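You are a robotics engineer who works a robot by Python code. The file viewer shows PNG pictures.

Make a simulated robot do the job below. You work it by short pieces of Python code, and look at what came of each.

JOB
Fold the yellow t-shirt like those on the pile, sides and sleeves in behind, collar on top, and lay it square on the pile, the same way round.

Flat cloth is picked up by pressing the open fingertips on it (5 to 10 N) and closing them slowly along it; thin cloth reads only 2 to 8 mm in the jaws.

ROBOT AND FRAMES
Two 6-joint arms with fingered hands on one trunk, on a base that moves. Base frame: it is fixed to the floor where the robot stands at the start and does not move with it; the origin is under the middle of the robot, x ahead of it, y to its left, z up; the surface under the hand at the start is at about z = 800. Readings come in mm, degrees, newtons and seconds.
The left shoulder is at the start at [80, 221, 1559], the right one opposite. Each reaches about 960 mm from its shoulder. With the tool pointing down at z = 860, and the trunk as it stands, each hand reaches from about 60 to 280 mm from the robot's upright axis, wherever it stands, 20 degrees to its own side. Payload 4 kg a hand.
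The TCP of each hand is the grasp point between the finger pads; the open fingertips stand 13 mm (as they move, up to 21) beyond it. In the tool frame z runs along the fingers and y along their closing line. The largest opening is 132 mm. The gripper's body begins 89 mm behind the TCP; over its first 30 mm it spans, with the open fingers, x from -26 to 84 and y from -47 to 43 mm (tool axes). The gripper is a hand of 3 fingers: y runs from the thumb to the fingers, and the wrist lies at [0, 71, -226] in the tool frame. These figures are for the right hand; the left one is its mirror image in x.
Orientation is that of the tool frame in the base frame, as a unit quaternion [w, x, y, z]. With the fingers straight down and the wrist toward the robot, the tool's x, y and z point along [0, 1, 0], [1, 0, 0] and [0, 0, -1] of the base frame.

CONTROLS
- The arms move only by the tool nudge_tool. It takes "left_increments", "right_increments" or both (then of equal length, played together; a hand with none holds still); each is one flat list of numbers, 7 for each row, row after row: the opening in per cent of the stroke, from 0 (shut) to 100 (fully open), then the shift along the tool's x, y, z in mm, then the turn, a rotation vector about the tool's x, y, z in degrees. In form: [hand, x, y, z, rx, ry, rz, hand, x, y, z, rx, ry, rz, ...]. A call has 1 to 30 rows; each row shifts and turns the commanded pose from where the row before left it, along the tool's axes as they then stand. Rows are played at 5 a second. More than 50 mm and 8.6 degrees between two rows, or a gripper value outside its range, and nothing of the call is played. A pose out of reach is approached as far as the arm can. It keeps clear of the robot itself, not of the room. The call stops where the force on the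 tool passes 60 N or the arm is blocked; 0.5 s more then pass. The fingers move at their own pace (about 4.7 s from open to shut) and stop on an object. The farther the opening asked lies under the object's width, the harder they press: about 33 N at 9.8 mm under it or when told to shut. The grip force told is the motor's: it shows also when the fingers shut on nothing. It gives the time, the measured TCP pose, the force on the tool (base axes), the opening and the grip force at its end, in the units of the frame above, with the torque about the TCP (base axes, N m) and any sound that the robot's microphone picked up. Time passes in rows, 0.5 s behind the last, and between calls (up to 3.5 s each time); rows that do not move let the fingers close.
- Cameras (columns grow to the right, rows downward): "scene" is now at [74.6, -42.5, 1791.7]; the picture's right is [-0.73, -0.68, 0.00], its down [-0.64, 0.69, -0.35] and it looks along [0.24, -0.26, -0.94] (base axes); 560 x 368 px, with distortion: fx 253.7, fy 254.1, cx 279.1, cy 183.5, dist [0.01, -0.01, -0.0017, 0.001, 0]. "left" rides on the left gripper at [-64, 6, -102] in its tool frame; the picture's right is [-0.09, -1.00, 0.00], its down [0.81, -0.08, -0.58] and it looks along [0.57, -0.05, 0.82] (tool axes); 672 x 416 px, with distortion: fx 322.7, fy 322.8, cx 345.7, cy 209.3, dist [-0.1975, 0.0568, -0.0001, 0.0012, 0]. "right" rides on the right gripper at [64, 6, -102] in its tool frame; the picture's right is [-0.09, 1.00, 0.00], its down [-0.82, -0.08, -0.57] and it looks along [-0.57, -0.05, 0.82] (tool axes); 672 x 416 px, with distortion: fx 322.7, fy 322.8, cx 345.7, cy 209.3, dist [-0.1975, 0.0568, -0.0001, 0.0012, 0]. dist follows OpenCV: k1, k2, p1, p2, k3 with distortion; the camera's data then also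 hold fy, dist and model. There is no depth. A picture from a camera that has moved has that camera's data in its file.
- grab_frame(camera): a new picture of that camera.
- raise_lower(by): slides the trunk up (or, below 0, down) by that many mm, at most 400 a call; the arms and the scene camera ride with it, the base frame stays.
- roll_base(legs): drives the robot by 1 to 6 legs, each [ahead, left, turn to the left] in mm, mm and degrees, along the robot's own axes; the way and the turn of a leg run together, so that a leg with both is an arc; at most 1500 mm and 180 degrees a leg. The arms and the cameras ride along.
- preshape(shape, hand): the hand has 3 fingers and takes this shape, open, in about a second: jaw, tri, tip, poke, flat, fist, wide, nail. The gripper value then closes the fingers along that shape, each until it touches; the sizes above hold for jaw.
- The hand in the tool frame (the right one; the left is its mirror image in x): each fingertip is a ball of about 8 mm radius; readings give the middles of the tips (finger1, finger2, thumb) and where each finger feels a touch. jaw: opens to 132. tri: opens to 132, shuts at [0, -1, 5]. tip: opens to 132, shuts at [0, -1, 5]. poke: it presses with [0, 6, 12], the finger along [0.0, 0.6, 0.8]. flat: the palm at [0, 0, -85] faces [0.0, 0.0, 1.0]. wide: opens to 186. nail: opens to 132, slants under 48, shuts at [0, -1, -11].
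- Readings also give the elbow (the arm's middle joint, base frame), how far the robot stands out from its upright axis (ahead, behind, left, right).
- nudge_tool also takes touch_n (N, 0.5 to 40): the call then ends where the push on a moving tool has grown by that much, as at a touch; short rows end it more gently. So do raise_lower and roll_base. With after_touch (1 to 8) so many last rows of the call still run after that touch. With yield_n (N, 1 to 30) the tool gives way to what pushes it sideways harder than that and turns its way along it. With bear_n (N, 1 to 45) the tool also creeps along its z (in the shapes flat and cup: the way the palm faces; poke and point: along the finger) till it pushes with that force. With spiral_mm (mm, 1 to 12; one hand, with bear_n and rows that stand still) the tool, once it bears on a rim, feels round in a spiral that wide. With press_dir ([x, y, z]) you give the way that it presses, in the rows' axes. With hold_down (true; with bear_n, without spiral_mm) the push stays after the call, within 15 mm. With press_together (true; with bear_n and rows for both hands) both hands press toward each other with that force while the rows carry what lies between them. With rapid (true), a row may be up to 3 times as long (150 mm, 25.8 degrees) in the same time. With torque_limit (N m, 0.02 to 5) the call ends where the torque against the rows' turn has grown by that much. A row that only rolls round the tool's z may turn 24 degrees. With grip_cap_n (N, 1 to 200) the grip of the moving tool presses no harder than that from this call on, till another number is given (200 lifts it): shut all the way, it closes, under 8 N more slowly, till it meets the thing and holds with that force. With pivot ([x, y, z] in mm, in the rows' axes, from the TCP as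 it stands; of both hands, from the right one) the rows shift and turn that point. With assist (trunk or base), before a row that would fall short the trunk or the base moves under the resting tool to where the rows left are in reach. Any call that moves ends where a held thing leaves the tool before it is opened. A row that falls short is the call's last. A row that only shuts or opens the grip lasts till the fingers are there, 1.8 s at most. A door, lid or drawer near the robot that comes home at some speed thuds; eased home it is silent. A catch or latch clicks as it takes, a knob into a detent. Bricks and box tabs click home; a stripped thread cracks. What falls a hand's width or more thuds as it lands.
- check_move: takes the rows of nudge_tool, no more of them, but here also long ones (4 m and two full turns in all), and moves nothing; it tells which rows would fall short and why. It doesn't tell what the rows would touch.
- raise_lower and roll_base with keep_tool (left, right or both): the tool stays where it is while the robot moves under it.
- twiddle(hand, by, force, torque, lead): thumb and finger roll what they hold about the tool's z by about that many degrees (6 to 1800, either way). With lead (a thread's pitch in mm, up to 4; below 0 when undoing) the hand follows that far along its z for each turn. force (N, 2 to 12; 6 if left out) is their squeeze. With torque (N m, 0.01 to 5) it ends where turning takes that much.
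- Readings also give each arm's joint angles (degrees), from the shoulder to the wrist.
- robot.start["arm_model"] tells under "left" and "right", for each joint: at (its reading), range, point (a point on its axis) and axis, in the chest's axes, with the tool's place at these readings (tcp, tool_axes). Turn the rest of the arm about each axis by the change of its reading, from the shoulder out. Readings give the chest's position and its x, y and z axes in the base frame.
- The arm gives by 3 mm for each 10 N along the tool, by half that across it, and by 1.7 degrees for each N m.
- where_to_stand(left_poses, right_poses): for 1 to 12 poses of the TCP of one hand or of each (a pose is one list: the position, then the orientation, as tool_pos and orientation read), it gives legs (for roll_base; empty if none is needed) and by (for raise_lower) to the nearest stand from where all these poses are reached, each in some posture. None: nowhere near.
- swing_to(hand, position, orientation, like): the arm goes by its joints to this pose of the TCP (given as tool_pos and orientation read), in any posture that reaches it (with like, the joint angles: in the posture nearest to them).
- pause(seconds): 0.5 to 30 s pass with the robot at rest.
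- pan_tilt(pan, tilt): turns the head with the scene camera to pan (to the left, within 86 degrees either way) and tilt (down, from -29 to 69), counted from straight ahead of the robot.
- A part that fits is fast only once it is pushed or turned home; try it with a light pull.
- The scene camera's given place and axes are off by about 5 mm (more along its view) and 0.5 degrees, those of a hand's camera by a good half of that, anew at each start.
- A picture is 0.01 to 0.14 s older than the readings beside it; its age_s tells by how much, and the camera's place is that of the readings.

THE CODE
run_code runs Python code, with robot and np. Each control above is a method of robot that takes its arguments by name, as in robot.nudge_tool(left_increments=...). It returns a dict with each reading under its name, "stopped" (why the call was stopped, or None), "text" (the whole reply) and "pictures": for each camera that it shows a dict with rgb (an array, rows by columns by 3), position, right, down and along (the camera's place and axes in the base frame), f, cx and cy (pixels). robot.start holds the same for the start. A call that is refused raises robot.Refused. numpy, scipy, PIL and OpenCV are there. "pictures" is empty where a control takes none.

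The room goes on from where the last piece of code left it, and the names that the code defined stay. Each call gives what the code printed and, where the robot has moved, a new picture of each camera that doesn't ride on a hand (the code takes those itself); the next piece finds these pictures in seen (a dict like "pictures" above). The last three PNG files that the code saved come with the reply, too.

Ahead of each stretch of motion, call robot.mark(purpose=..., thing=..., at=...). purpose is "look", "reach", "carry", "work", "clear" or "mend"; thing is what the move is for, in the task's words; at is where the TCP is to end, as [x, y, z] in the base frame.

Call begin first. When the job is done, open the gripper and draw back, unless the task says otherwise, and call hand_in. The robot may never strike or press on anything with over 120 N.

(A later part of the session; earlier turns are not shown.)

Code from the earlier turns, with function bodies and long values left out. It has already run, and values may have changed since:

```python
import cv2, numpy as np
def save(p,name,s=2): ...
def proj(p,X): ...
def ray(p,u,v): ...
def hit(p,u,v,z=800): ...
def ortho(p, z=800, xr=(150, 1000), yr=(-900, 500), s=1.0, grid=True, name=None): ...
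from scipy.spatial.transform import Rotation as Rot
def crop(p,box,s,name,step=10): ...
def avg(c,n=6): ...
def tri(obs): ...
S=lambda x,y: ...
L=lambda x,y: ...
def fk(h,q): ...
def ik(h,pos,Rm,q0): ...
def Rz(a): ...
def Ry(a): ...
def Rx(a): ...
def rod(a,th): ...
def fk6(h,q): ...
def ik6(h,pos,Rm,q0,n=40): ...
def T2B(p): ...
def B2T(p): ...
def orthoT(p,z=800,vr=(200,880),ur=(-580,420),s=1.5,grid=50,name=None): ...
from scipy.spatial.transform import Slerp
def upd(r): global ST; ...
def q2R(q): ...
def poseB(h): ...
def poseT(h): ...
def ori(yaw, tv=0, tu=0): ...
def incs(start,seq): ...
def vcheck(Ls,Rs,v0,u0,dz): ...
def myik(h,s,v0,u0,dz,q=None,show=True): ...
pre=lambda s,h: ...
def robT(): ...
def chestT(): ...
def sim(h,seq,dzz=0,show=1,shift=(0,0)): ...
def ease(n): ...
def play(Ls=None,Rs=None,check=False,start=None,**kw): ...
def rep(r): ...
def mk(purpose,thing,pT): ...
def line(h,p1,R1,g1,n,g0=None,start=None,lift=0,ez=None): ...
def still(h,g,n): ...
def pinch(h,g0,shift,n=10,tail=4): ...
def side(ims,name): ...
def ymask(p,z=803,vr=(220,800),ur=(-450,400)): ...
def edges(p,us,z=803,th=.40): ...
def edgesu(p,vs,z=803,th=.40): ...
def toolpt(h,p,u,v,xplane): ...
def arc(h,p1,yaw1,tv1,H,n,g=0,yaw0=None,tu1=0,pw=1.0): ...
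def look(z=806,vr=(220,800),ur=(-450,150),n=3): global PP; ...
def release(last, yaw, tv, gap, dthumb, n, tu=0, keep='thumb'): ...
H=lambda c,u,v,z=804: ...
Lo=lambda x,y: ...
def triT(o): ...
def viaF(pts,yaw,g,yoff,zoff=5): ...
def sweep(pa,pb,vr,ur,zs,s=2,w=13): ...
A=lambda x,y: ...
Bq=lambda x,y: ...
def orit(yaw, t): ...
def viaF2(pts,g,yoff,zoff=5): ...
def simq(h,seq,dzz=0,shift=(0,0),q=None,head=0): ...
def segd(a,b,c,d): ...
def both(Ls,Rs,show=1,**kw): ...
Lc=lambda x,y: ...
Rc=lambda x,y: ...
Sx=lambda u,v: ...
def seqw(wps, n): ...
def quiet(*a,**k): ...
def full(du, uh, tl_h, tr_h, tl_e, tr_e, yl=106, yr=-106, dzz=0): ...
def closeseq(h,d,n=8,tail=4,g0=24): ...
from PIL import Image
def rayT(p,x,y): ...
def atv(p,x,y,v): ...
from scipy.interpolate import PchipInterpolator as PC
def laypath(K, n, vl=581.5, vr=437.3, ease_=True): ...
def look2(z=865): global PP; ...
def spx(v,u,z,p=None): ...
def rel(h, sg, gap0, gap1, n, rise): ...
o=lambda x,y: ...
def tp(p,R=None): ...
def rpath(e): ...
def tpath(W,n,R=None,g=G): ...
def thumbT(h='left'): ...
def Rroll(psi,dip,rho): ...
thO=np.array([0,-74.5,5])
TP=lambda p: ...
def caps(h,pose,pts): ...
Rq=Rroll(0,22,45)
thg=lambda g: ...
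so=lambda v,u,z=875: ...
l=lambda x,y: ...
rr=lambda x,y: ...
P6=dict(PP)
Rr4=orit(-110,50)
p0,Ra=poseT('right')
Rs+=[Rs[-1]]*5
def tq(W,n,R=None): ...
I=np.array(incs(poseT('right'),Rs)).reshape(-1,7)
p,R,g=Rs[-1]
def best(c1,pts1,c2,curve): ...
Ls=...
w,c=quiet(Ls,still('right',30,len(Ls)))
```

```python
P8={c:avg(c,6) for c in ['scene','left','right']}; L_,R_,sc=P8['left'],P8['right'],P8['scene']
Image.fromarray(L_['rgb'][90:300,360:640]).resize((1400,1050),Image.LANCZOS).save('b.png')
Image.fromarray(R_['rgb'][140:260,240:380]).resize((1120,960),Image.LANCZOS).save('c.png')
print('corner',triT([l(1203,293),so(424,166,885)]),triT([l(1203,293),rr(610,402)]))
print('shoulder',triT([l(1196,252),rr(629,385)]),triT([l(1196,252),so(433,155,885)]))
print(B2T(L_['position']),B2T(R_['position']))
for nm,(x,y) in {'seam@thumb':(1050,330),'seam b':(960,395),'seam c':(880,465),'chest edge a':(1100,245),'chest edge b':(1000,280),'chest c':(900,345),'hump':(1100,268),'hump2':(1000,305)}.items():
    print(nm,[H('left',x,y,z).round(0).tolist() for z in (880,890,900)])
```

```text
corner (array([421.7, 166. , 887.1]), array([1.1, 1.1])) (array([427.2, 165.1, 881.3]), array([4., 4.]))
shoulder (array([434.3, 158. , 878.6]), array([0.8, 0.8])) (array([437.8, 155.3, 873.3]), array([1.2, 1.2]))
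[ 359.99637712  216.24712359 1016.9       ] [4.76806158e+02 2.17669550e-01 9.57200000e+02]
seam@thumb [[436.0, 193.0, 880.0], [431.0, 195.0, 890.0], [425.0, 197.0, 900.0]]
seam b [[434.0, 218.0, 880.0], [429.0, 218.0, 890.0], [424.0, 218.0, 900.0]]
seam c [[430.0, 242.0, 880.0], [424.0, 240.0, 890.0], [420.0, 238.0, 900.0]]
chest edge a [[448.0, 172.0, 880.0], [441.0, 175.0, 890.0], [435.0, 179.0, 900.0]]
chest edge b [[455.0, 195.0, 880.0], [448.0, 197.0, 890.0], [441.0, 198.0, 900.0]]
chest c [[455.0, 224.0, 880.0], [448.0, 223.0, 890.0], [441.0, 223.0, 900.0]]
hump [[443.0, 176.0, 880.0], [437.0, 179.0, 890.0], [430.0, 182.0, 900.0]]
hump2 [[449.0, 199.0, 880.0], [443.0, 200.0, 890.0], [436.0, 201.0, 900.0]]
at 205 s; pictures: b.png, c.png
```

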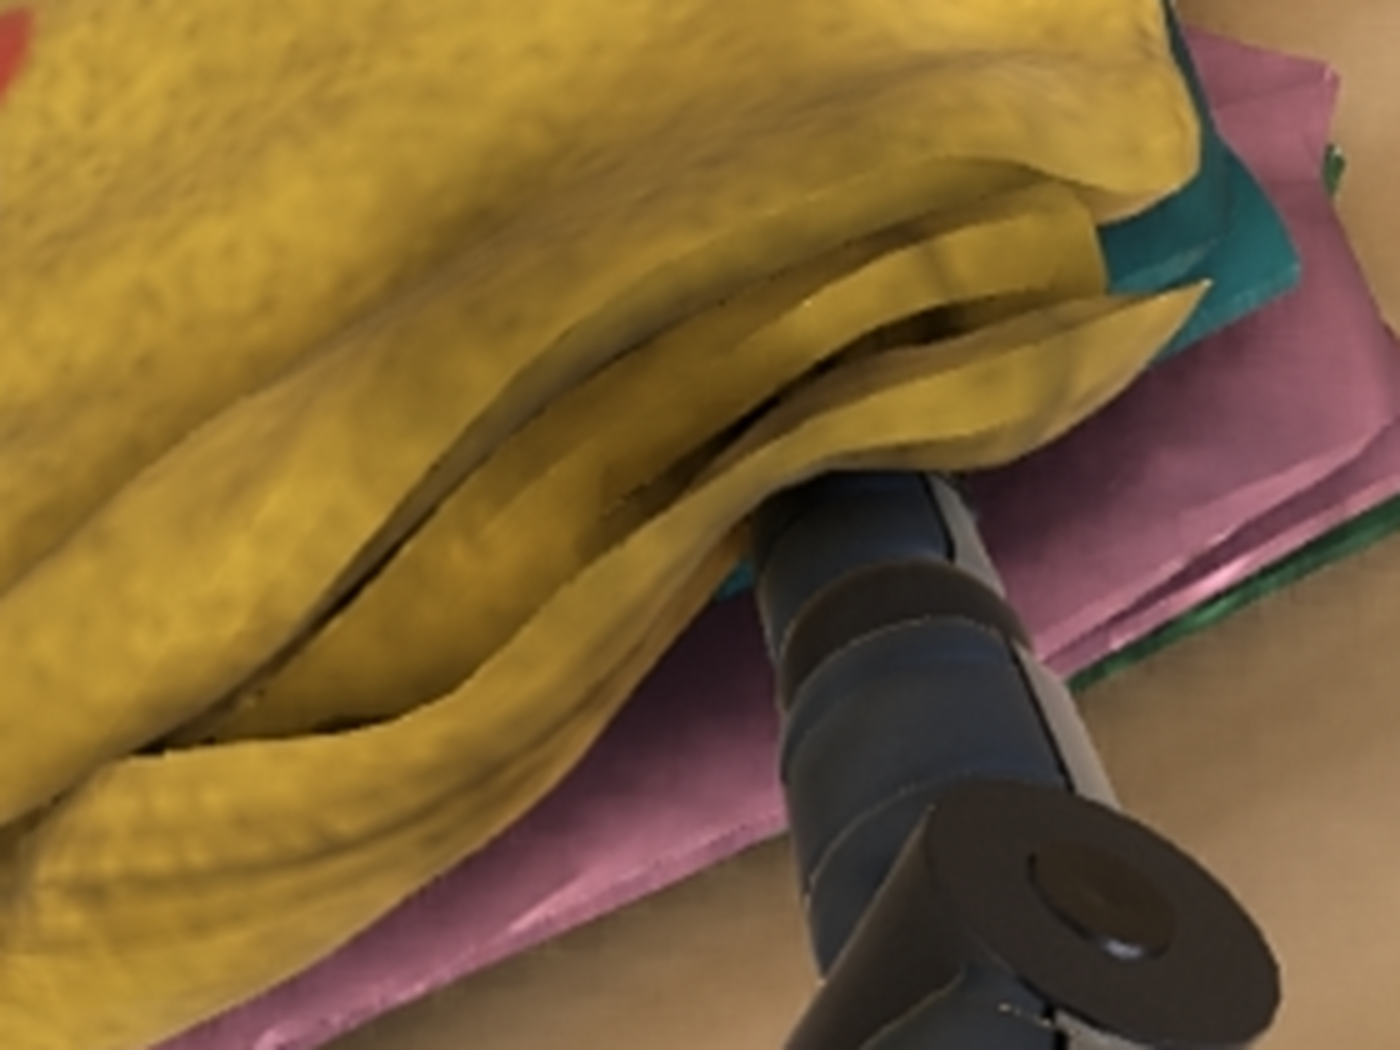

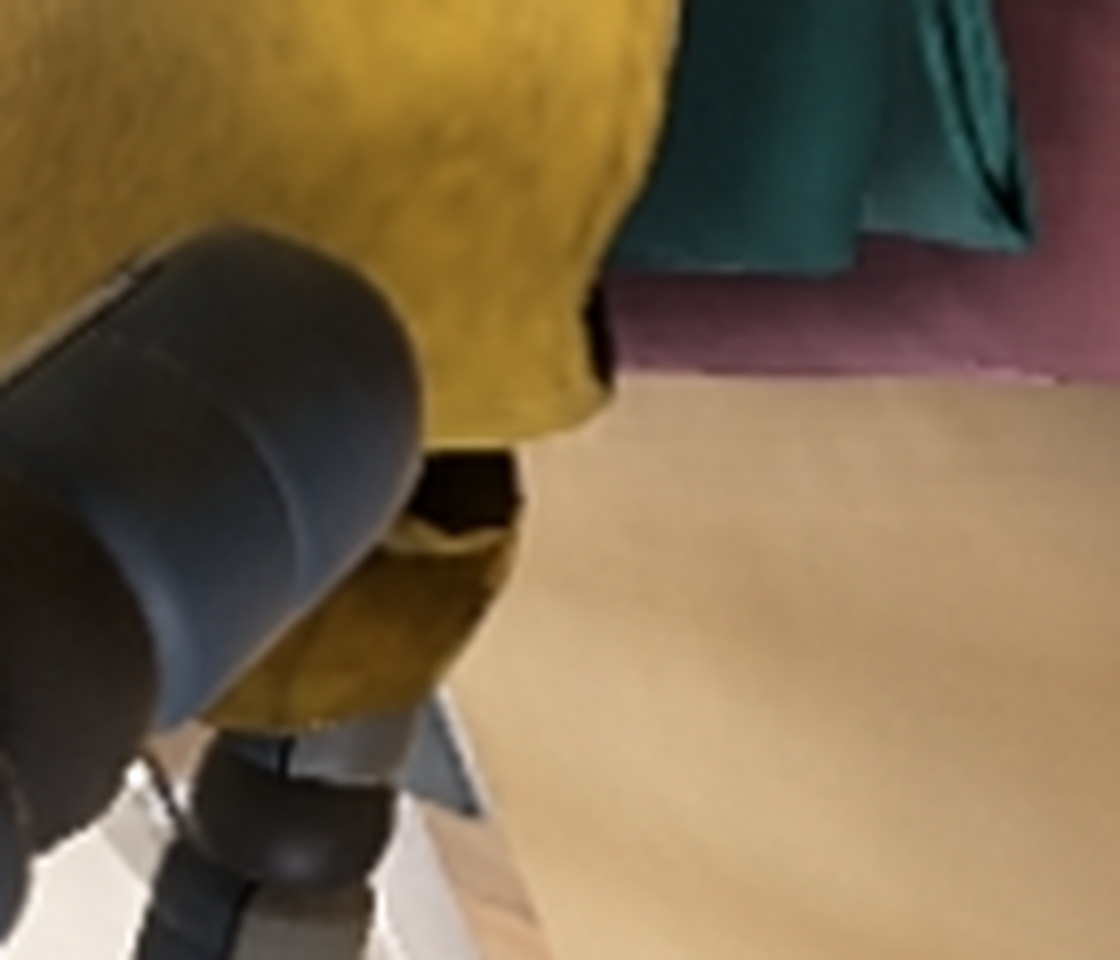

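```python
Ls=tq([thumbT(),(429,199,897),(439,195,910)],7)
w,c=quiet(Ls,still('right',30,len(Ls))); print(w,c)
if w<1 and c>3:
    mk('mend','yellow t-shirt (hem corner)',Ls[-1][0])
    r=play(Ls,None); print(thumbT()); look2(895)
```

```text
0.088543856148369 55.66872095125369
t 206.4 stopped: None
left [453.8 247.1 961.1] F [-0.8 -0.9 -1.7] gap 131.0 grip 0.0 tips [[-12.3, 73.4, 4.7], [11.8, 74.5, 4.7], [0.3, -75.0, 4.7]] q [-13.8, -19.8, 0.0, 128.4, 19.9, -68.2, 41.0]
right [446.2  98.7 895.6] F [-0.6 -0.6  0.9] gap 38.5 grip 0.1 tips [[11.9, 27.8, 4.7], [-12.1, 27.6, 5.6], [-0.5, -29.2, 3.4]] q [3.5, -5.5, 0.0, 98.3, 89.2, -73.3, 92.8]
  > left joints allow a turn about the tool's z of: [250.0, -80.0]
[437.96891101 194.47225475 909.89008331]
at 207 s; pictures: scene, a.png, b.png, c.png
```

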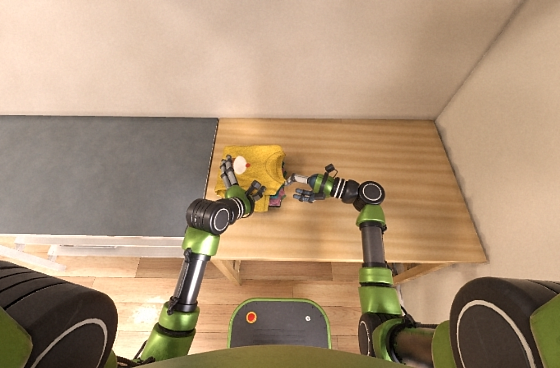

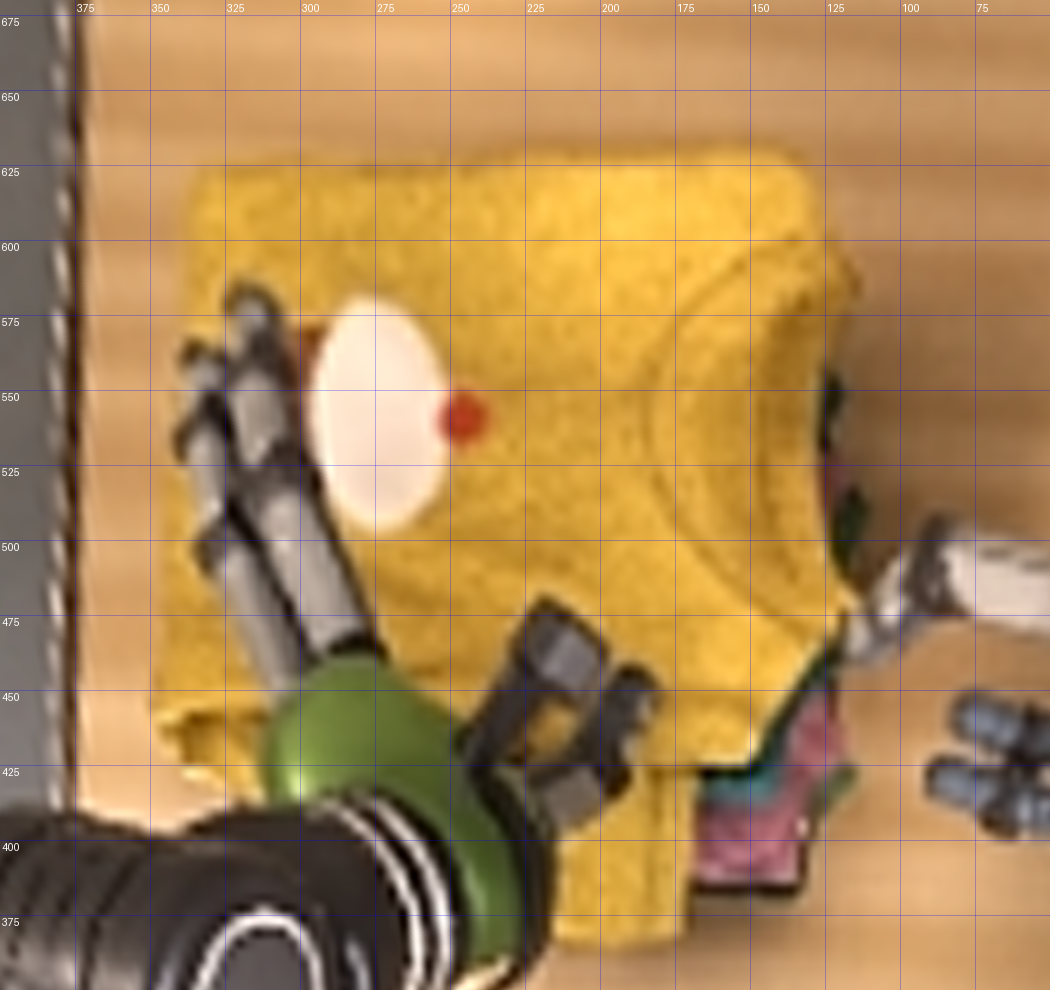

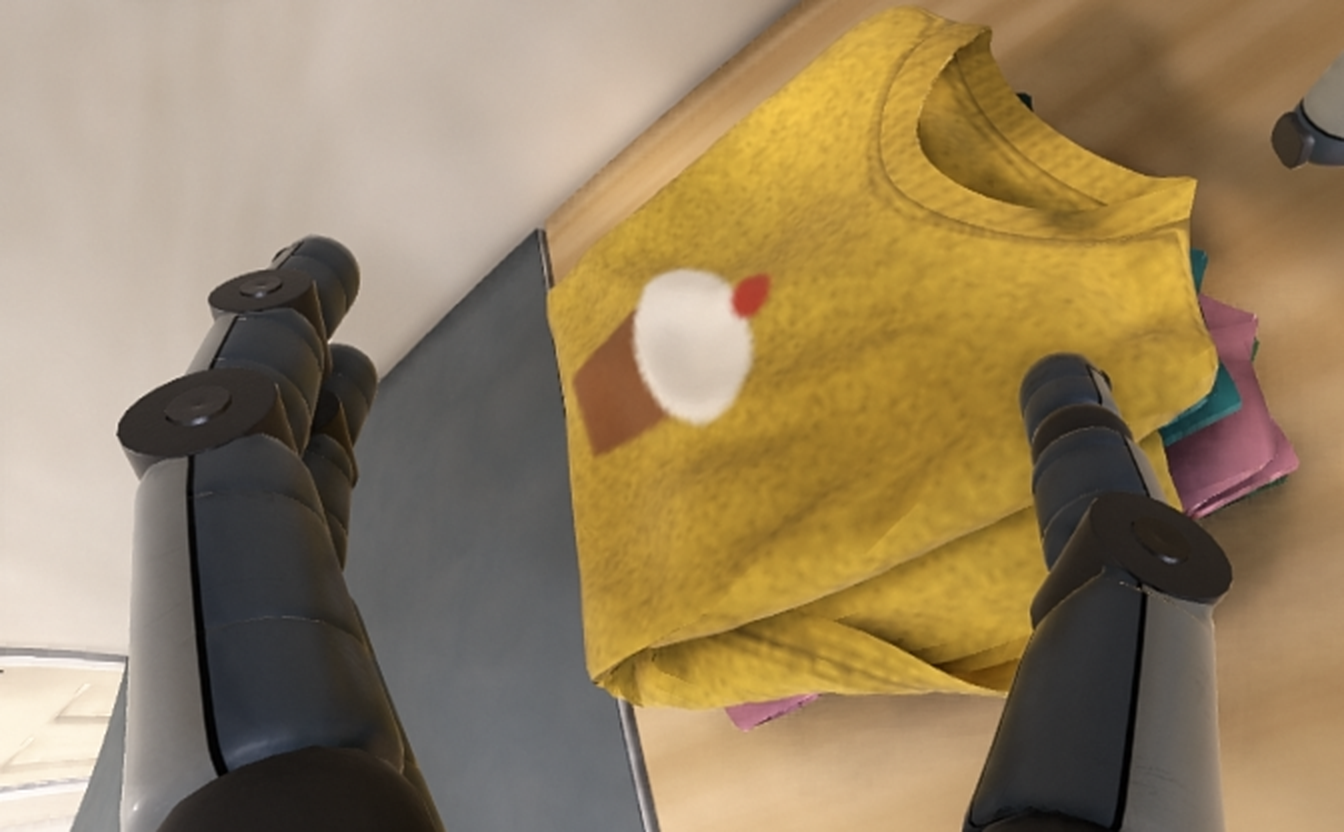

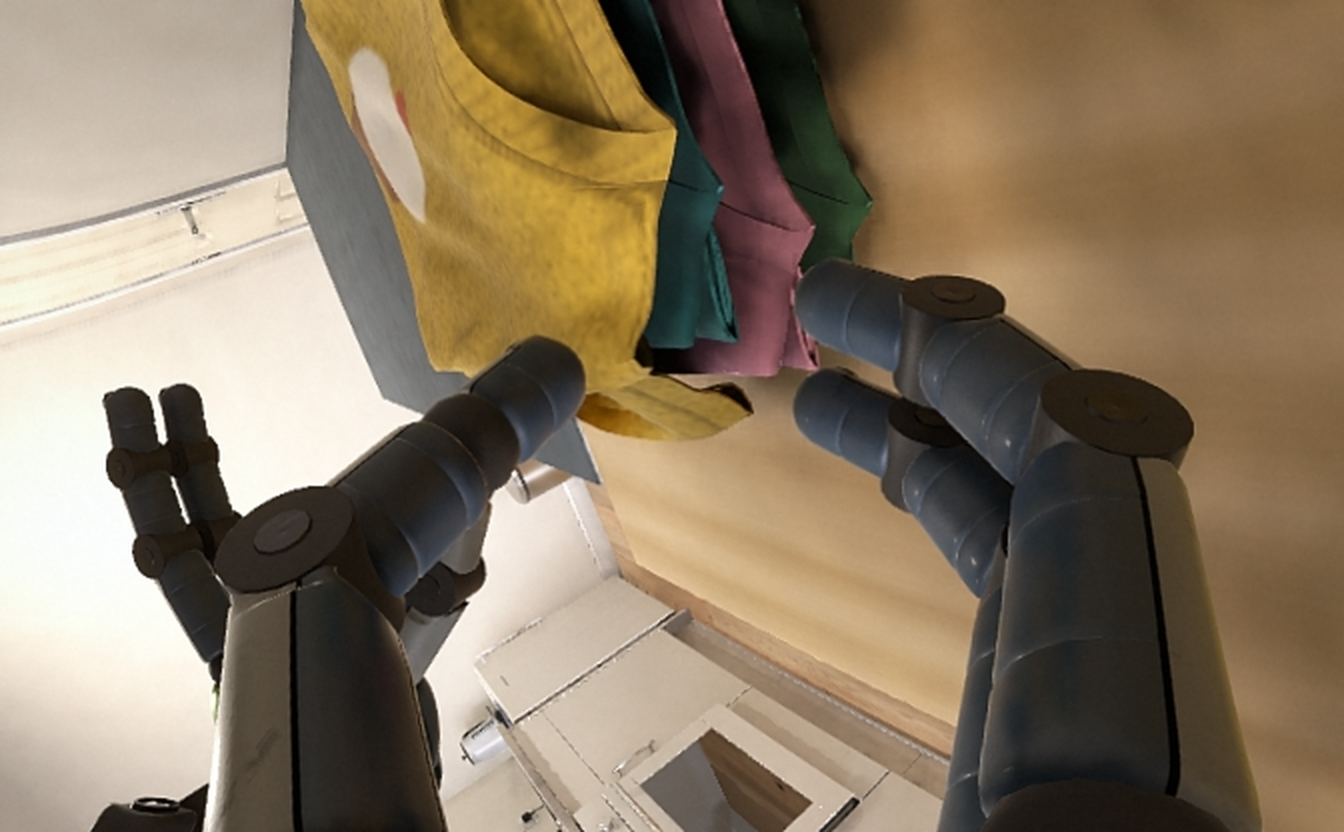

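```python
Rp2=Rroll(0,24,22)
def tg(W,n,Ra,Rb,gs,rfrac=1.0):
    W=np.array(W,float); s=np.r_[0,np.cumsum(np.linalg.norm(np.diff(W,axis=0),axis=1))]; f=PC(s/s[-1],W); sl=Slerp([0,1],Rot.from_matrix([Ra,Rb])); out=[]
    for e,g in zip(ease(n),gs):
        e=min(1,e); R=sl(min(1,e/rfrac)).as_matrix(); out.append((f(e)-R@thg(g),R,g))
    return out
n=24
gs=np.interp(range(n),[0,3,14,23],[100,97,66,42])
Ls=tg([thumbT(),(396,222,893),(376,246,845),(382,247,826),(399,243,825),(403,228,831),(404,212,846),(405,200,862)],n,poseT('left')[1],Rp2,gs,0.5)
for i in range(0,n,2):
    p,R,g=Ls[i]; y=8+.665*g; print(i,round(g),[(p+R@np.array(t)).round(0).tolist() for t in ([0,-y,5],[12,y,5],[-12,y,5])])
w,c=quiet(Ls,still('right',30,len(Ls))); print(w,c)
```

```text
0 100 [[434.0, 197.0, 909.0], [471.0, 309.0, 1001.0], [477.0, 292.0, 1017.0]]
2 98 [[424.0, 202.0, 908.0], [463.0, 309.0, 1001.0], [469.0, 291.0, 1016.0]]
4 94 [[413.0, 209.0, 904.0], [453.0, 307.0, 998.0], [458.0, 288.0, 1012.0]]
6 89 [[401.0, 218.0, 897.0], [441.0, 304.0, 991.0], [446.0, 285.0, 1004.0]]
8 83 [[390.0, 228.0, 885.0], [431.0, 302.0, 980.0], [435.0, 282.0, 991.0]]
10 77 [[379.0, 241.0, 864.0], [421.0, 302.0, 958.0], [425.0, 280.0, 967.0]]
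12 72 [[377.0, 246.0, 839.0], [417.0, 299.0, 929.0], [420.0, 277.0, 937.0]]
14 66 [[393.0, 245.0, 825.0], [430.0, 295.0, 909.0], [434.0, 273.0, 917.0]]
16 61 [[403.0, 230.0, 830.0], [437.0, 277.0, 908.0], [441.0, 255.0, 916.0]]
18 55 [[404.0, 217.0, 841.0], [436.0, 261.0, 912.0], [439.0, 239.0, 921.0]]
20 50 [[404.0, 208.0, 850.0], [434.0, 250.0, 916.0], [437.0, 228.0, 924.0]]
22 45 [[405.0, 202.0, 858.0], [431.0, 242.0, 918.0], [435.0, 220.0, 926.0]]
0.18939442529961278 58.73238858900751
at 207 s; pictures: none, as the robot has not moved
```

```python
mk('mend','yellow t-shirt (hem corner)',Ls[-1][0])
r=play(Ls,None); print(thumbT()); look2(875)
```

```text
t 212.1 stopped: None
left [414.5 213.6 894. ] F [-0.3 -0.7 -1.6] gap 55.5 grip 0.0 tips [[-11.8, 34.4, 4.8], [12.3, 36.4, 5.4], [0.3, -37.0, 3.9]] q [-29.0, -21.8, 0.0, 122.0, -0.5, -68.9, 42.8]
right [446.4  98.7 895.5] F [-0.7 -0.6  1.1] gap 38.5 grip 0.1 tips [[11.9, 27.8, 4.7], [-12.1, 27.6, 5.6], [-0.5, -29.2, 3.4]] q [3.5, -5.5, 0.0, 98.3, 89.2, -73.3, 92.8]
  > left joints allow a turn about the tool's z of: [240.0, -80.0]
[404.07749443 199.85694607 861.03743998]
at 212 s; pictures: scene, a.png, b.png, c.png
```

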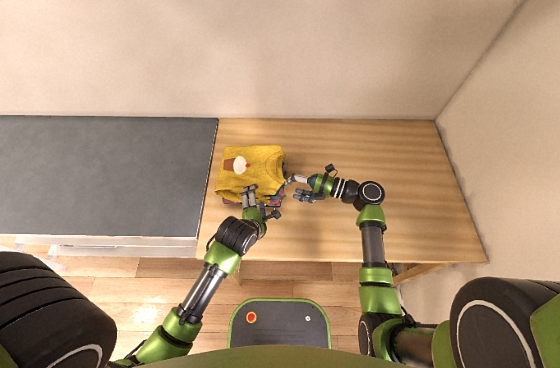

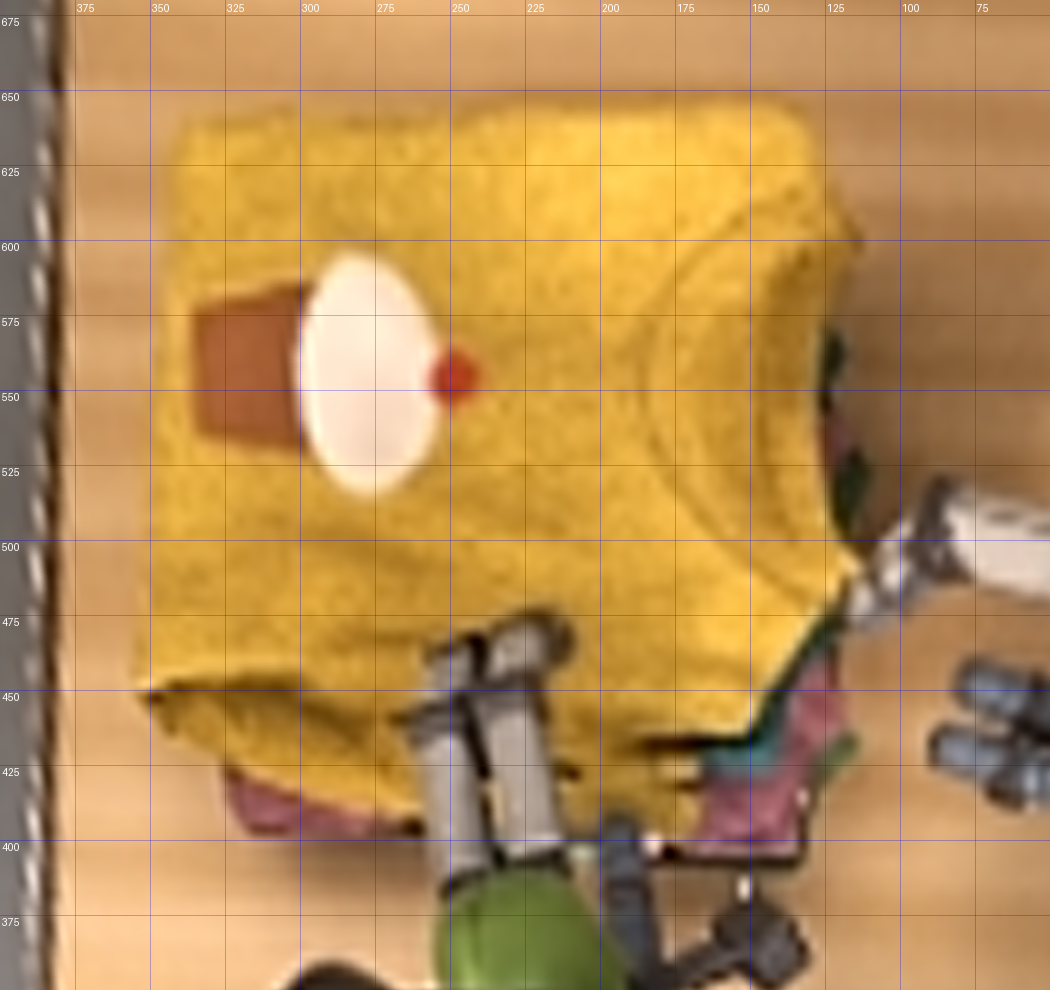

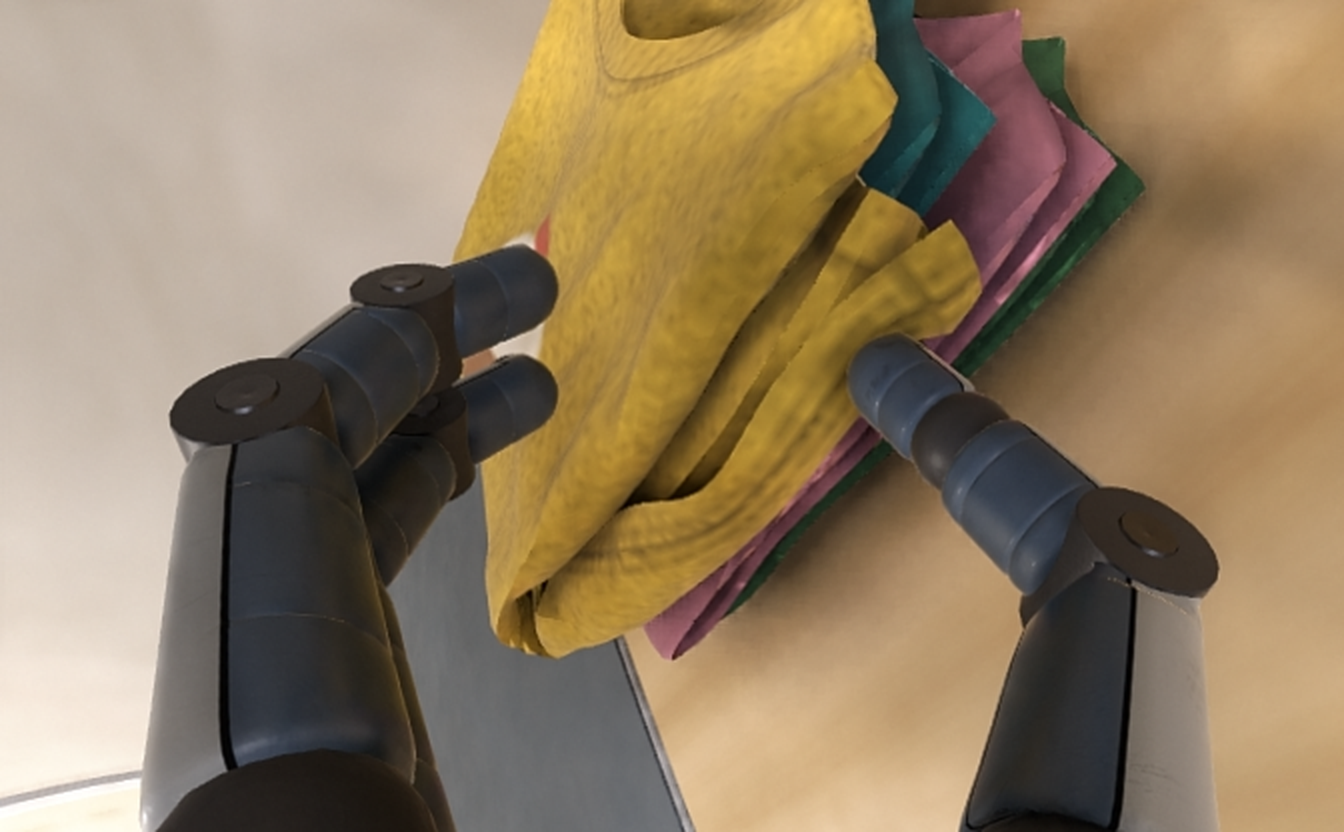

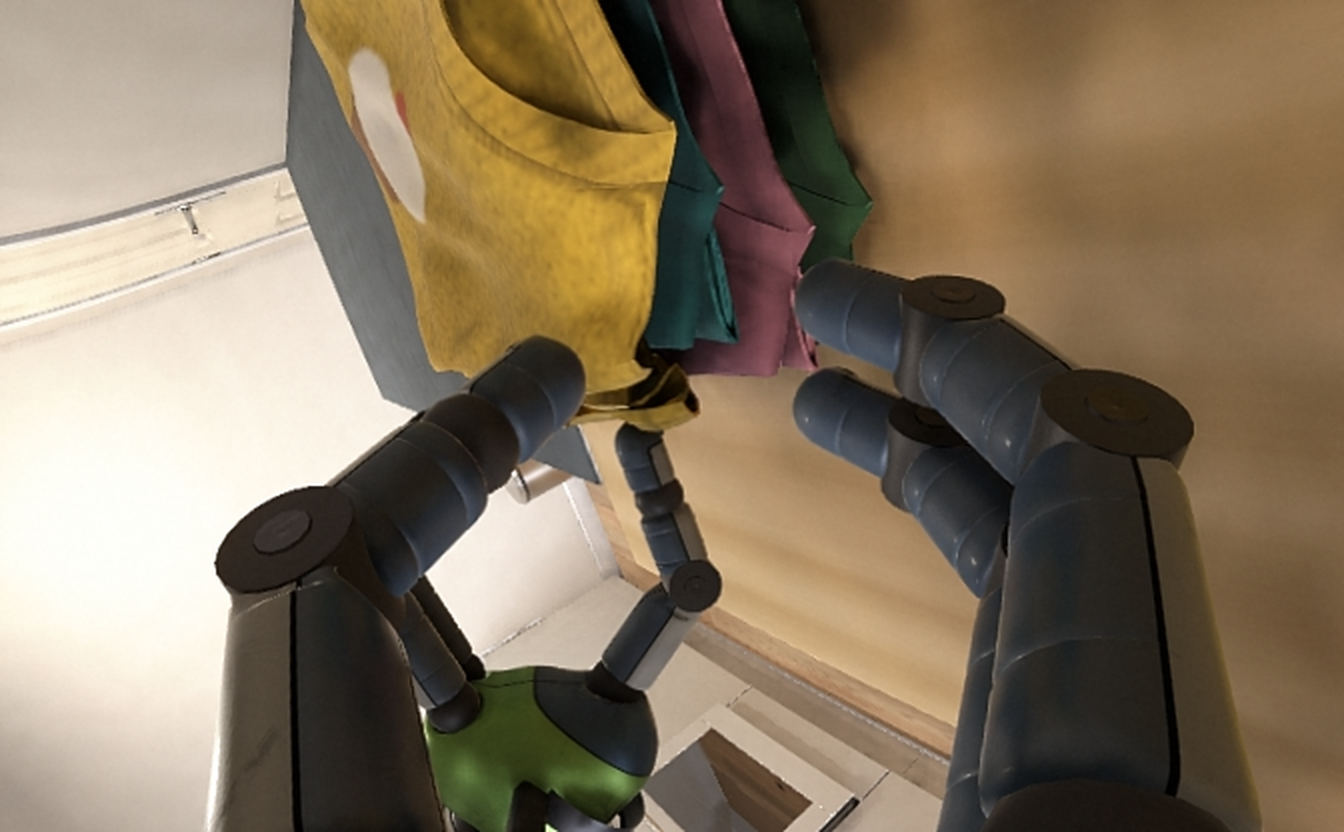

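```python
P9={c:avg(c,6) for c in ['scene','left','right']}; L_,R_,sc=P9['left'],P9['right'],P9['scene']
Image.fromarray(L_['rgb'][30:300,280:520]).resize((1080,1215),Image.LANCZOS).save('b.png')
Image.fromarray(R_['rgb'][150:240,270:370]).resize((1200,1080),Image.LANCZOS).save('c.png')
print(B2T(L_['position']))
print('corner',triT([l(950,221),rr(690,395)]),triT([l(950,221),so(416,167)]))
print('shoulder',triT([l(897,97),rr(648,372)]))
for nm,(x,y) in {'corner':(950,221),'seam a':(880,272),'seam b':(830,310),'seam c':(770,395),'seam d':(700,490),'seam e':(630,505),'hump a':(868,188),'hump b':(815,260),'hump c':(760,360),'chest a':(855,175),'chest b':(790,255),'chest c':(720,360),'chest d':(660,460)}.items():
    print(nm,[H('left',x,y,z).round(0).tolist() for z in (860,870,880)])
```

```text
[332.76904838 156.69821453 962.7       ]
corner (array([420.4, 166.9, 854.9]), array([0.8, 0.8])) (array([436.1, 168.5, 834.4]), array([0.2, 0.2]))
shoulder (array([435.9, 153.3, 872.6]), array([2., 2.]))
corner [[416.0, 166.0, 860.0], [407.0, 165.0, 870.0], [399.0, 164.0, 880.0]]
seam a [[422.0, 183.0, 860.0], [414.0, 180.0, 870.0], [405.0, 178.0, 880.0]]
seam b [[428.0, 196.0, 860.0], [419.0, 193.0, 870.0], [409.0, 189.0, 880.0]]
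seam c [[428.0, 222.0, 860.0], [419.0, 216.0, 870.0], [410.0, 209.0, 880.0]]
seam d [[429.0, 257.0, 860.0], [420.0, 247.0, 870.0], [410.0, 237.0, 880.0]]
seam e [[450.0, 287.0, 860.0], [438.0, 274.0, 870.0], [427.0, 262.0, 880.0]]
hump a [[439.0, 171.0, 860.0], [429.0, 170.0, 870.0], [418.0, 168.0, 880.0]]
hump b [[441.0, 191.0, 860.0], [430.0, 188.0, 870.0], [420.0, 184.0, 880.0]]
hump c [[438.0, 219.0, 860.0], [427.0, 213.0, 870.0], [417.0, 207.0, 880.0]]
chest a [[445.0, 171.0, 860.0], [434.0, 169.0, 870.0], [423.0, 168.0, 880.0]]
chest b [[449.0, 195.0, 860.0], [438.0, 191.0, 870.0], [426.0, 188.0, 880.0]]
chest c [[450.0, 229.0, 860.0], [439.0, 222.0, 870.0], [427.0, 215.0, 880.0]]
chest d [[449.0, 266.0, 860.0], [438.0, 255.0, 870.0], [426.0, 245.0, 880.0]]
at 212 s; pictures: b.png, c.png
```

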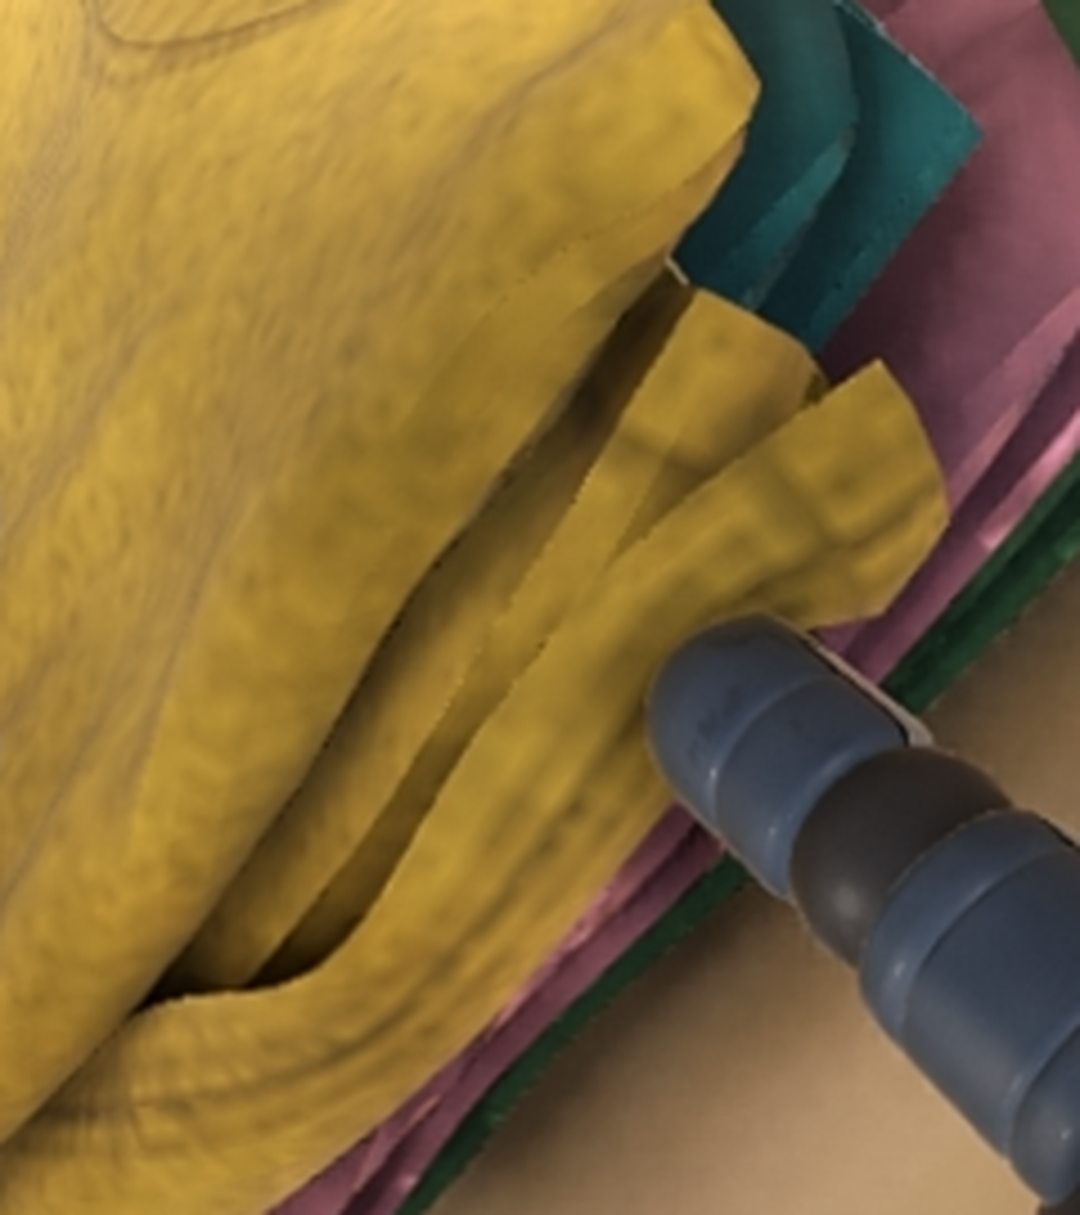

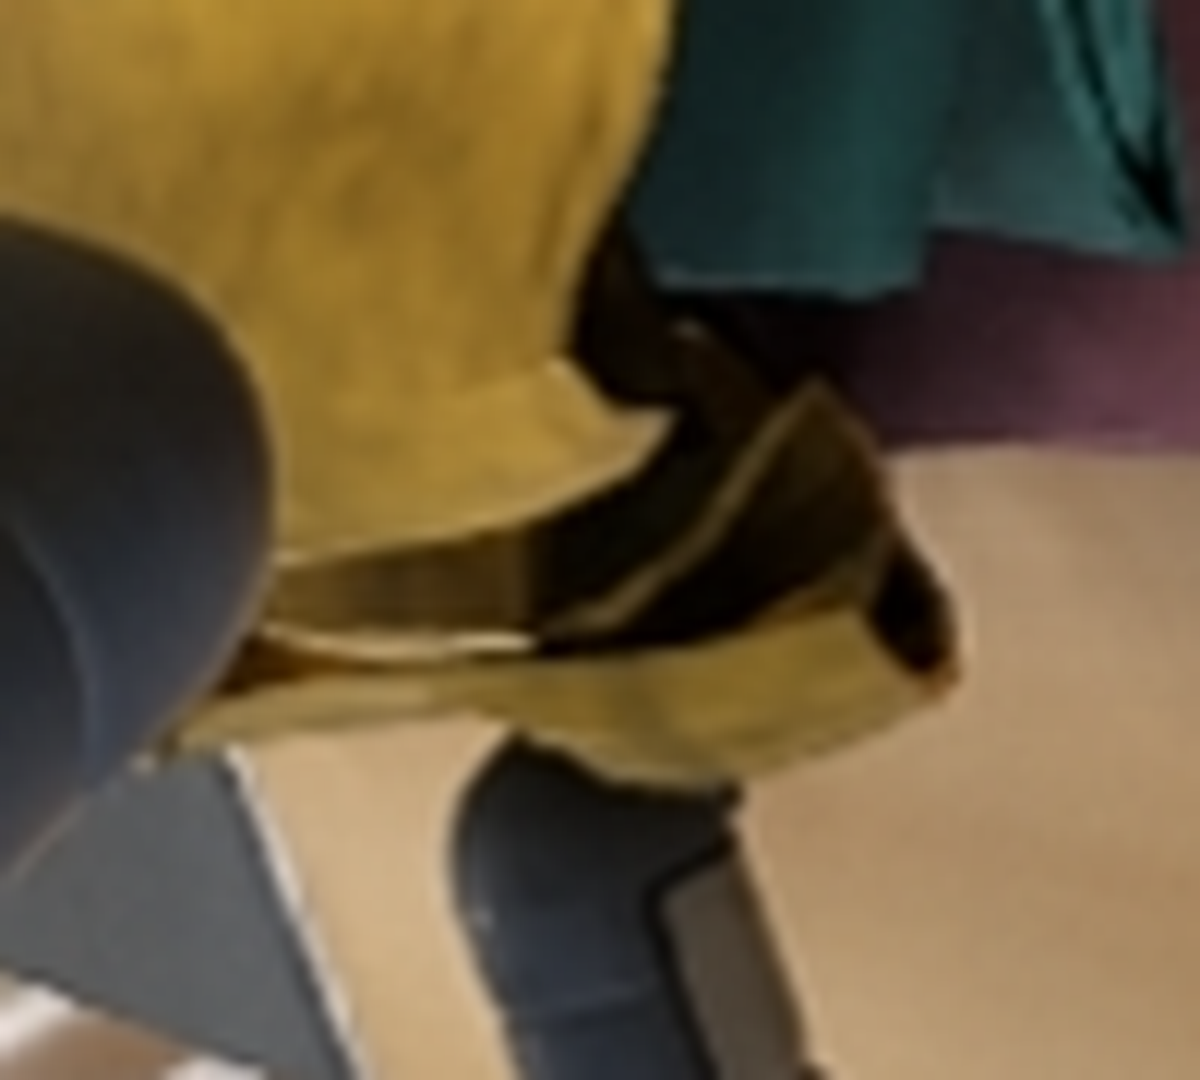

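```python
Rr5=orit(-105,9)
n=13
Rs=line('right',(474,148,880),Rr5,3,n,g0=24,lift=14,ez=1.5)
gs=np.interp(range(n),[0,n-1],[46,100])
Ls=tg([thumbT(),(404,206,859)],n,poseT('left')[1],Rq,gs)
R2=[(np.array([474,148+26*s,877]),Rr5,3) for s in np.linspace(0,1,4)]
L2=[Ls[-1]]*2+tq([(404,206,859),(442,208,872)],2)
w,c=both(Ls+L2,Rs+R2,show=4); print(w,c)
if w<1 and c>3:
    mk('mend','yellow t-shirt (near shoulder)',(474,174,877))
    r=play(Ls,Rs); print(thumbT())
    Rs=still('right',3,4); p0,R_0=poseT('right')
    Rs+=[(p0+np.array([0,26.,0])*min(1,e),R_0,3) for e in ease(10)]
    r=play(None,Rs,bear_n=3.5); look2(880)
```

```text
0 [414. 215. 895.] [-28. -22. 122.   0. -69.  43.] 0 | [  3.  -4.  98.  87. -73.  95.] 0 clear 82 f2d/thd umin -164
4 [417. 227. 903.] [-24. -23. 123.   6. -65.  42.] 0 | [ -3.  -1. 103.  71. -73. 107.] 0 clear 82 thd/thd umin -136
8 [418. 245. 906.] [-18. -25. 124.  16. -60.  39.] 0 | [-12.   6. 101.  50. -77. 121.] 0 clear 71 thd/thd umin -121
12 [419. 259. 910.] [-13. -26. 124.  22. -58.  36.] 0 | [-17.  11.  97.  41. -79. 125.] 0 clear 64 thd/f2d umin -106
16 [457. 261. 923.] [-11. -20. 122.  23. -63.  36.] 0 | [-20.  12.  95.  39. -77. 127.] 0 clear 20 thd/thd umin -97
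0.14976648495428194 19.975612189533805
t 215.3 stopped: None
left [418.2 258.6 909.6] F [-0.8 -1.8 -1.8] gap 132.0 grip 0.0 tips [[-12.0, 74.4, 5.2], [12.3, 74.2, 6.6], [-0.2, -75.2, 3.8]] q [-13.1, -26.9, 0.0, 124.6, 22.4, -58.2, 35.9]
right [473.4 148.4 880.3] F [-0.1 -0.4  0.9] gap 3.5 grip 0.1 tips [[11.8, 10.6, 5.0], [-11.5, 9.8, 4.9], [-0.3, -11.4, 4.3]] q [-17.3, 10.1, 0.0, 98.1, 40.4, -79.5, 125.1]
  > left joints allow a turn about the tool's z of: [240.0, -80.0]
  > right joints allow a turn about the tool's z of: [40.0, -60.0]
[401.62946299 205.22023059 859.10421125]
t 218.7 stopped: None
left [418.1 258.8 909.6] F [-0.6 -2.  -1.4] gap 132.0 grip 0.0 tips [[-12.0, 74.4, 5.2], [12.3, 74.2, 6.6], [-0.2, -75.2, 3.8]] q [-13.1, -26.9, 0.0, 124.6, 22.4, -58.2, 35.9]
right [473.5 174.  880. ] F [-0.7 -1.3  1.3] gap 3.5 grip 0.0 tips [[11.8, 10.6, 5.0], [-11.5, 9.8, 4.9], [-0.3, -11.4, 4.3]] q [-20.5, 11.3, 0.0, 96.3, 39.1, -77.3, 127.1]
  > right joints allow a turn about the tool's z of: [40.0, -60.0]
at 219 s; pictures: scene, a.png, b.png, c.png
```

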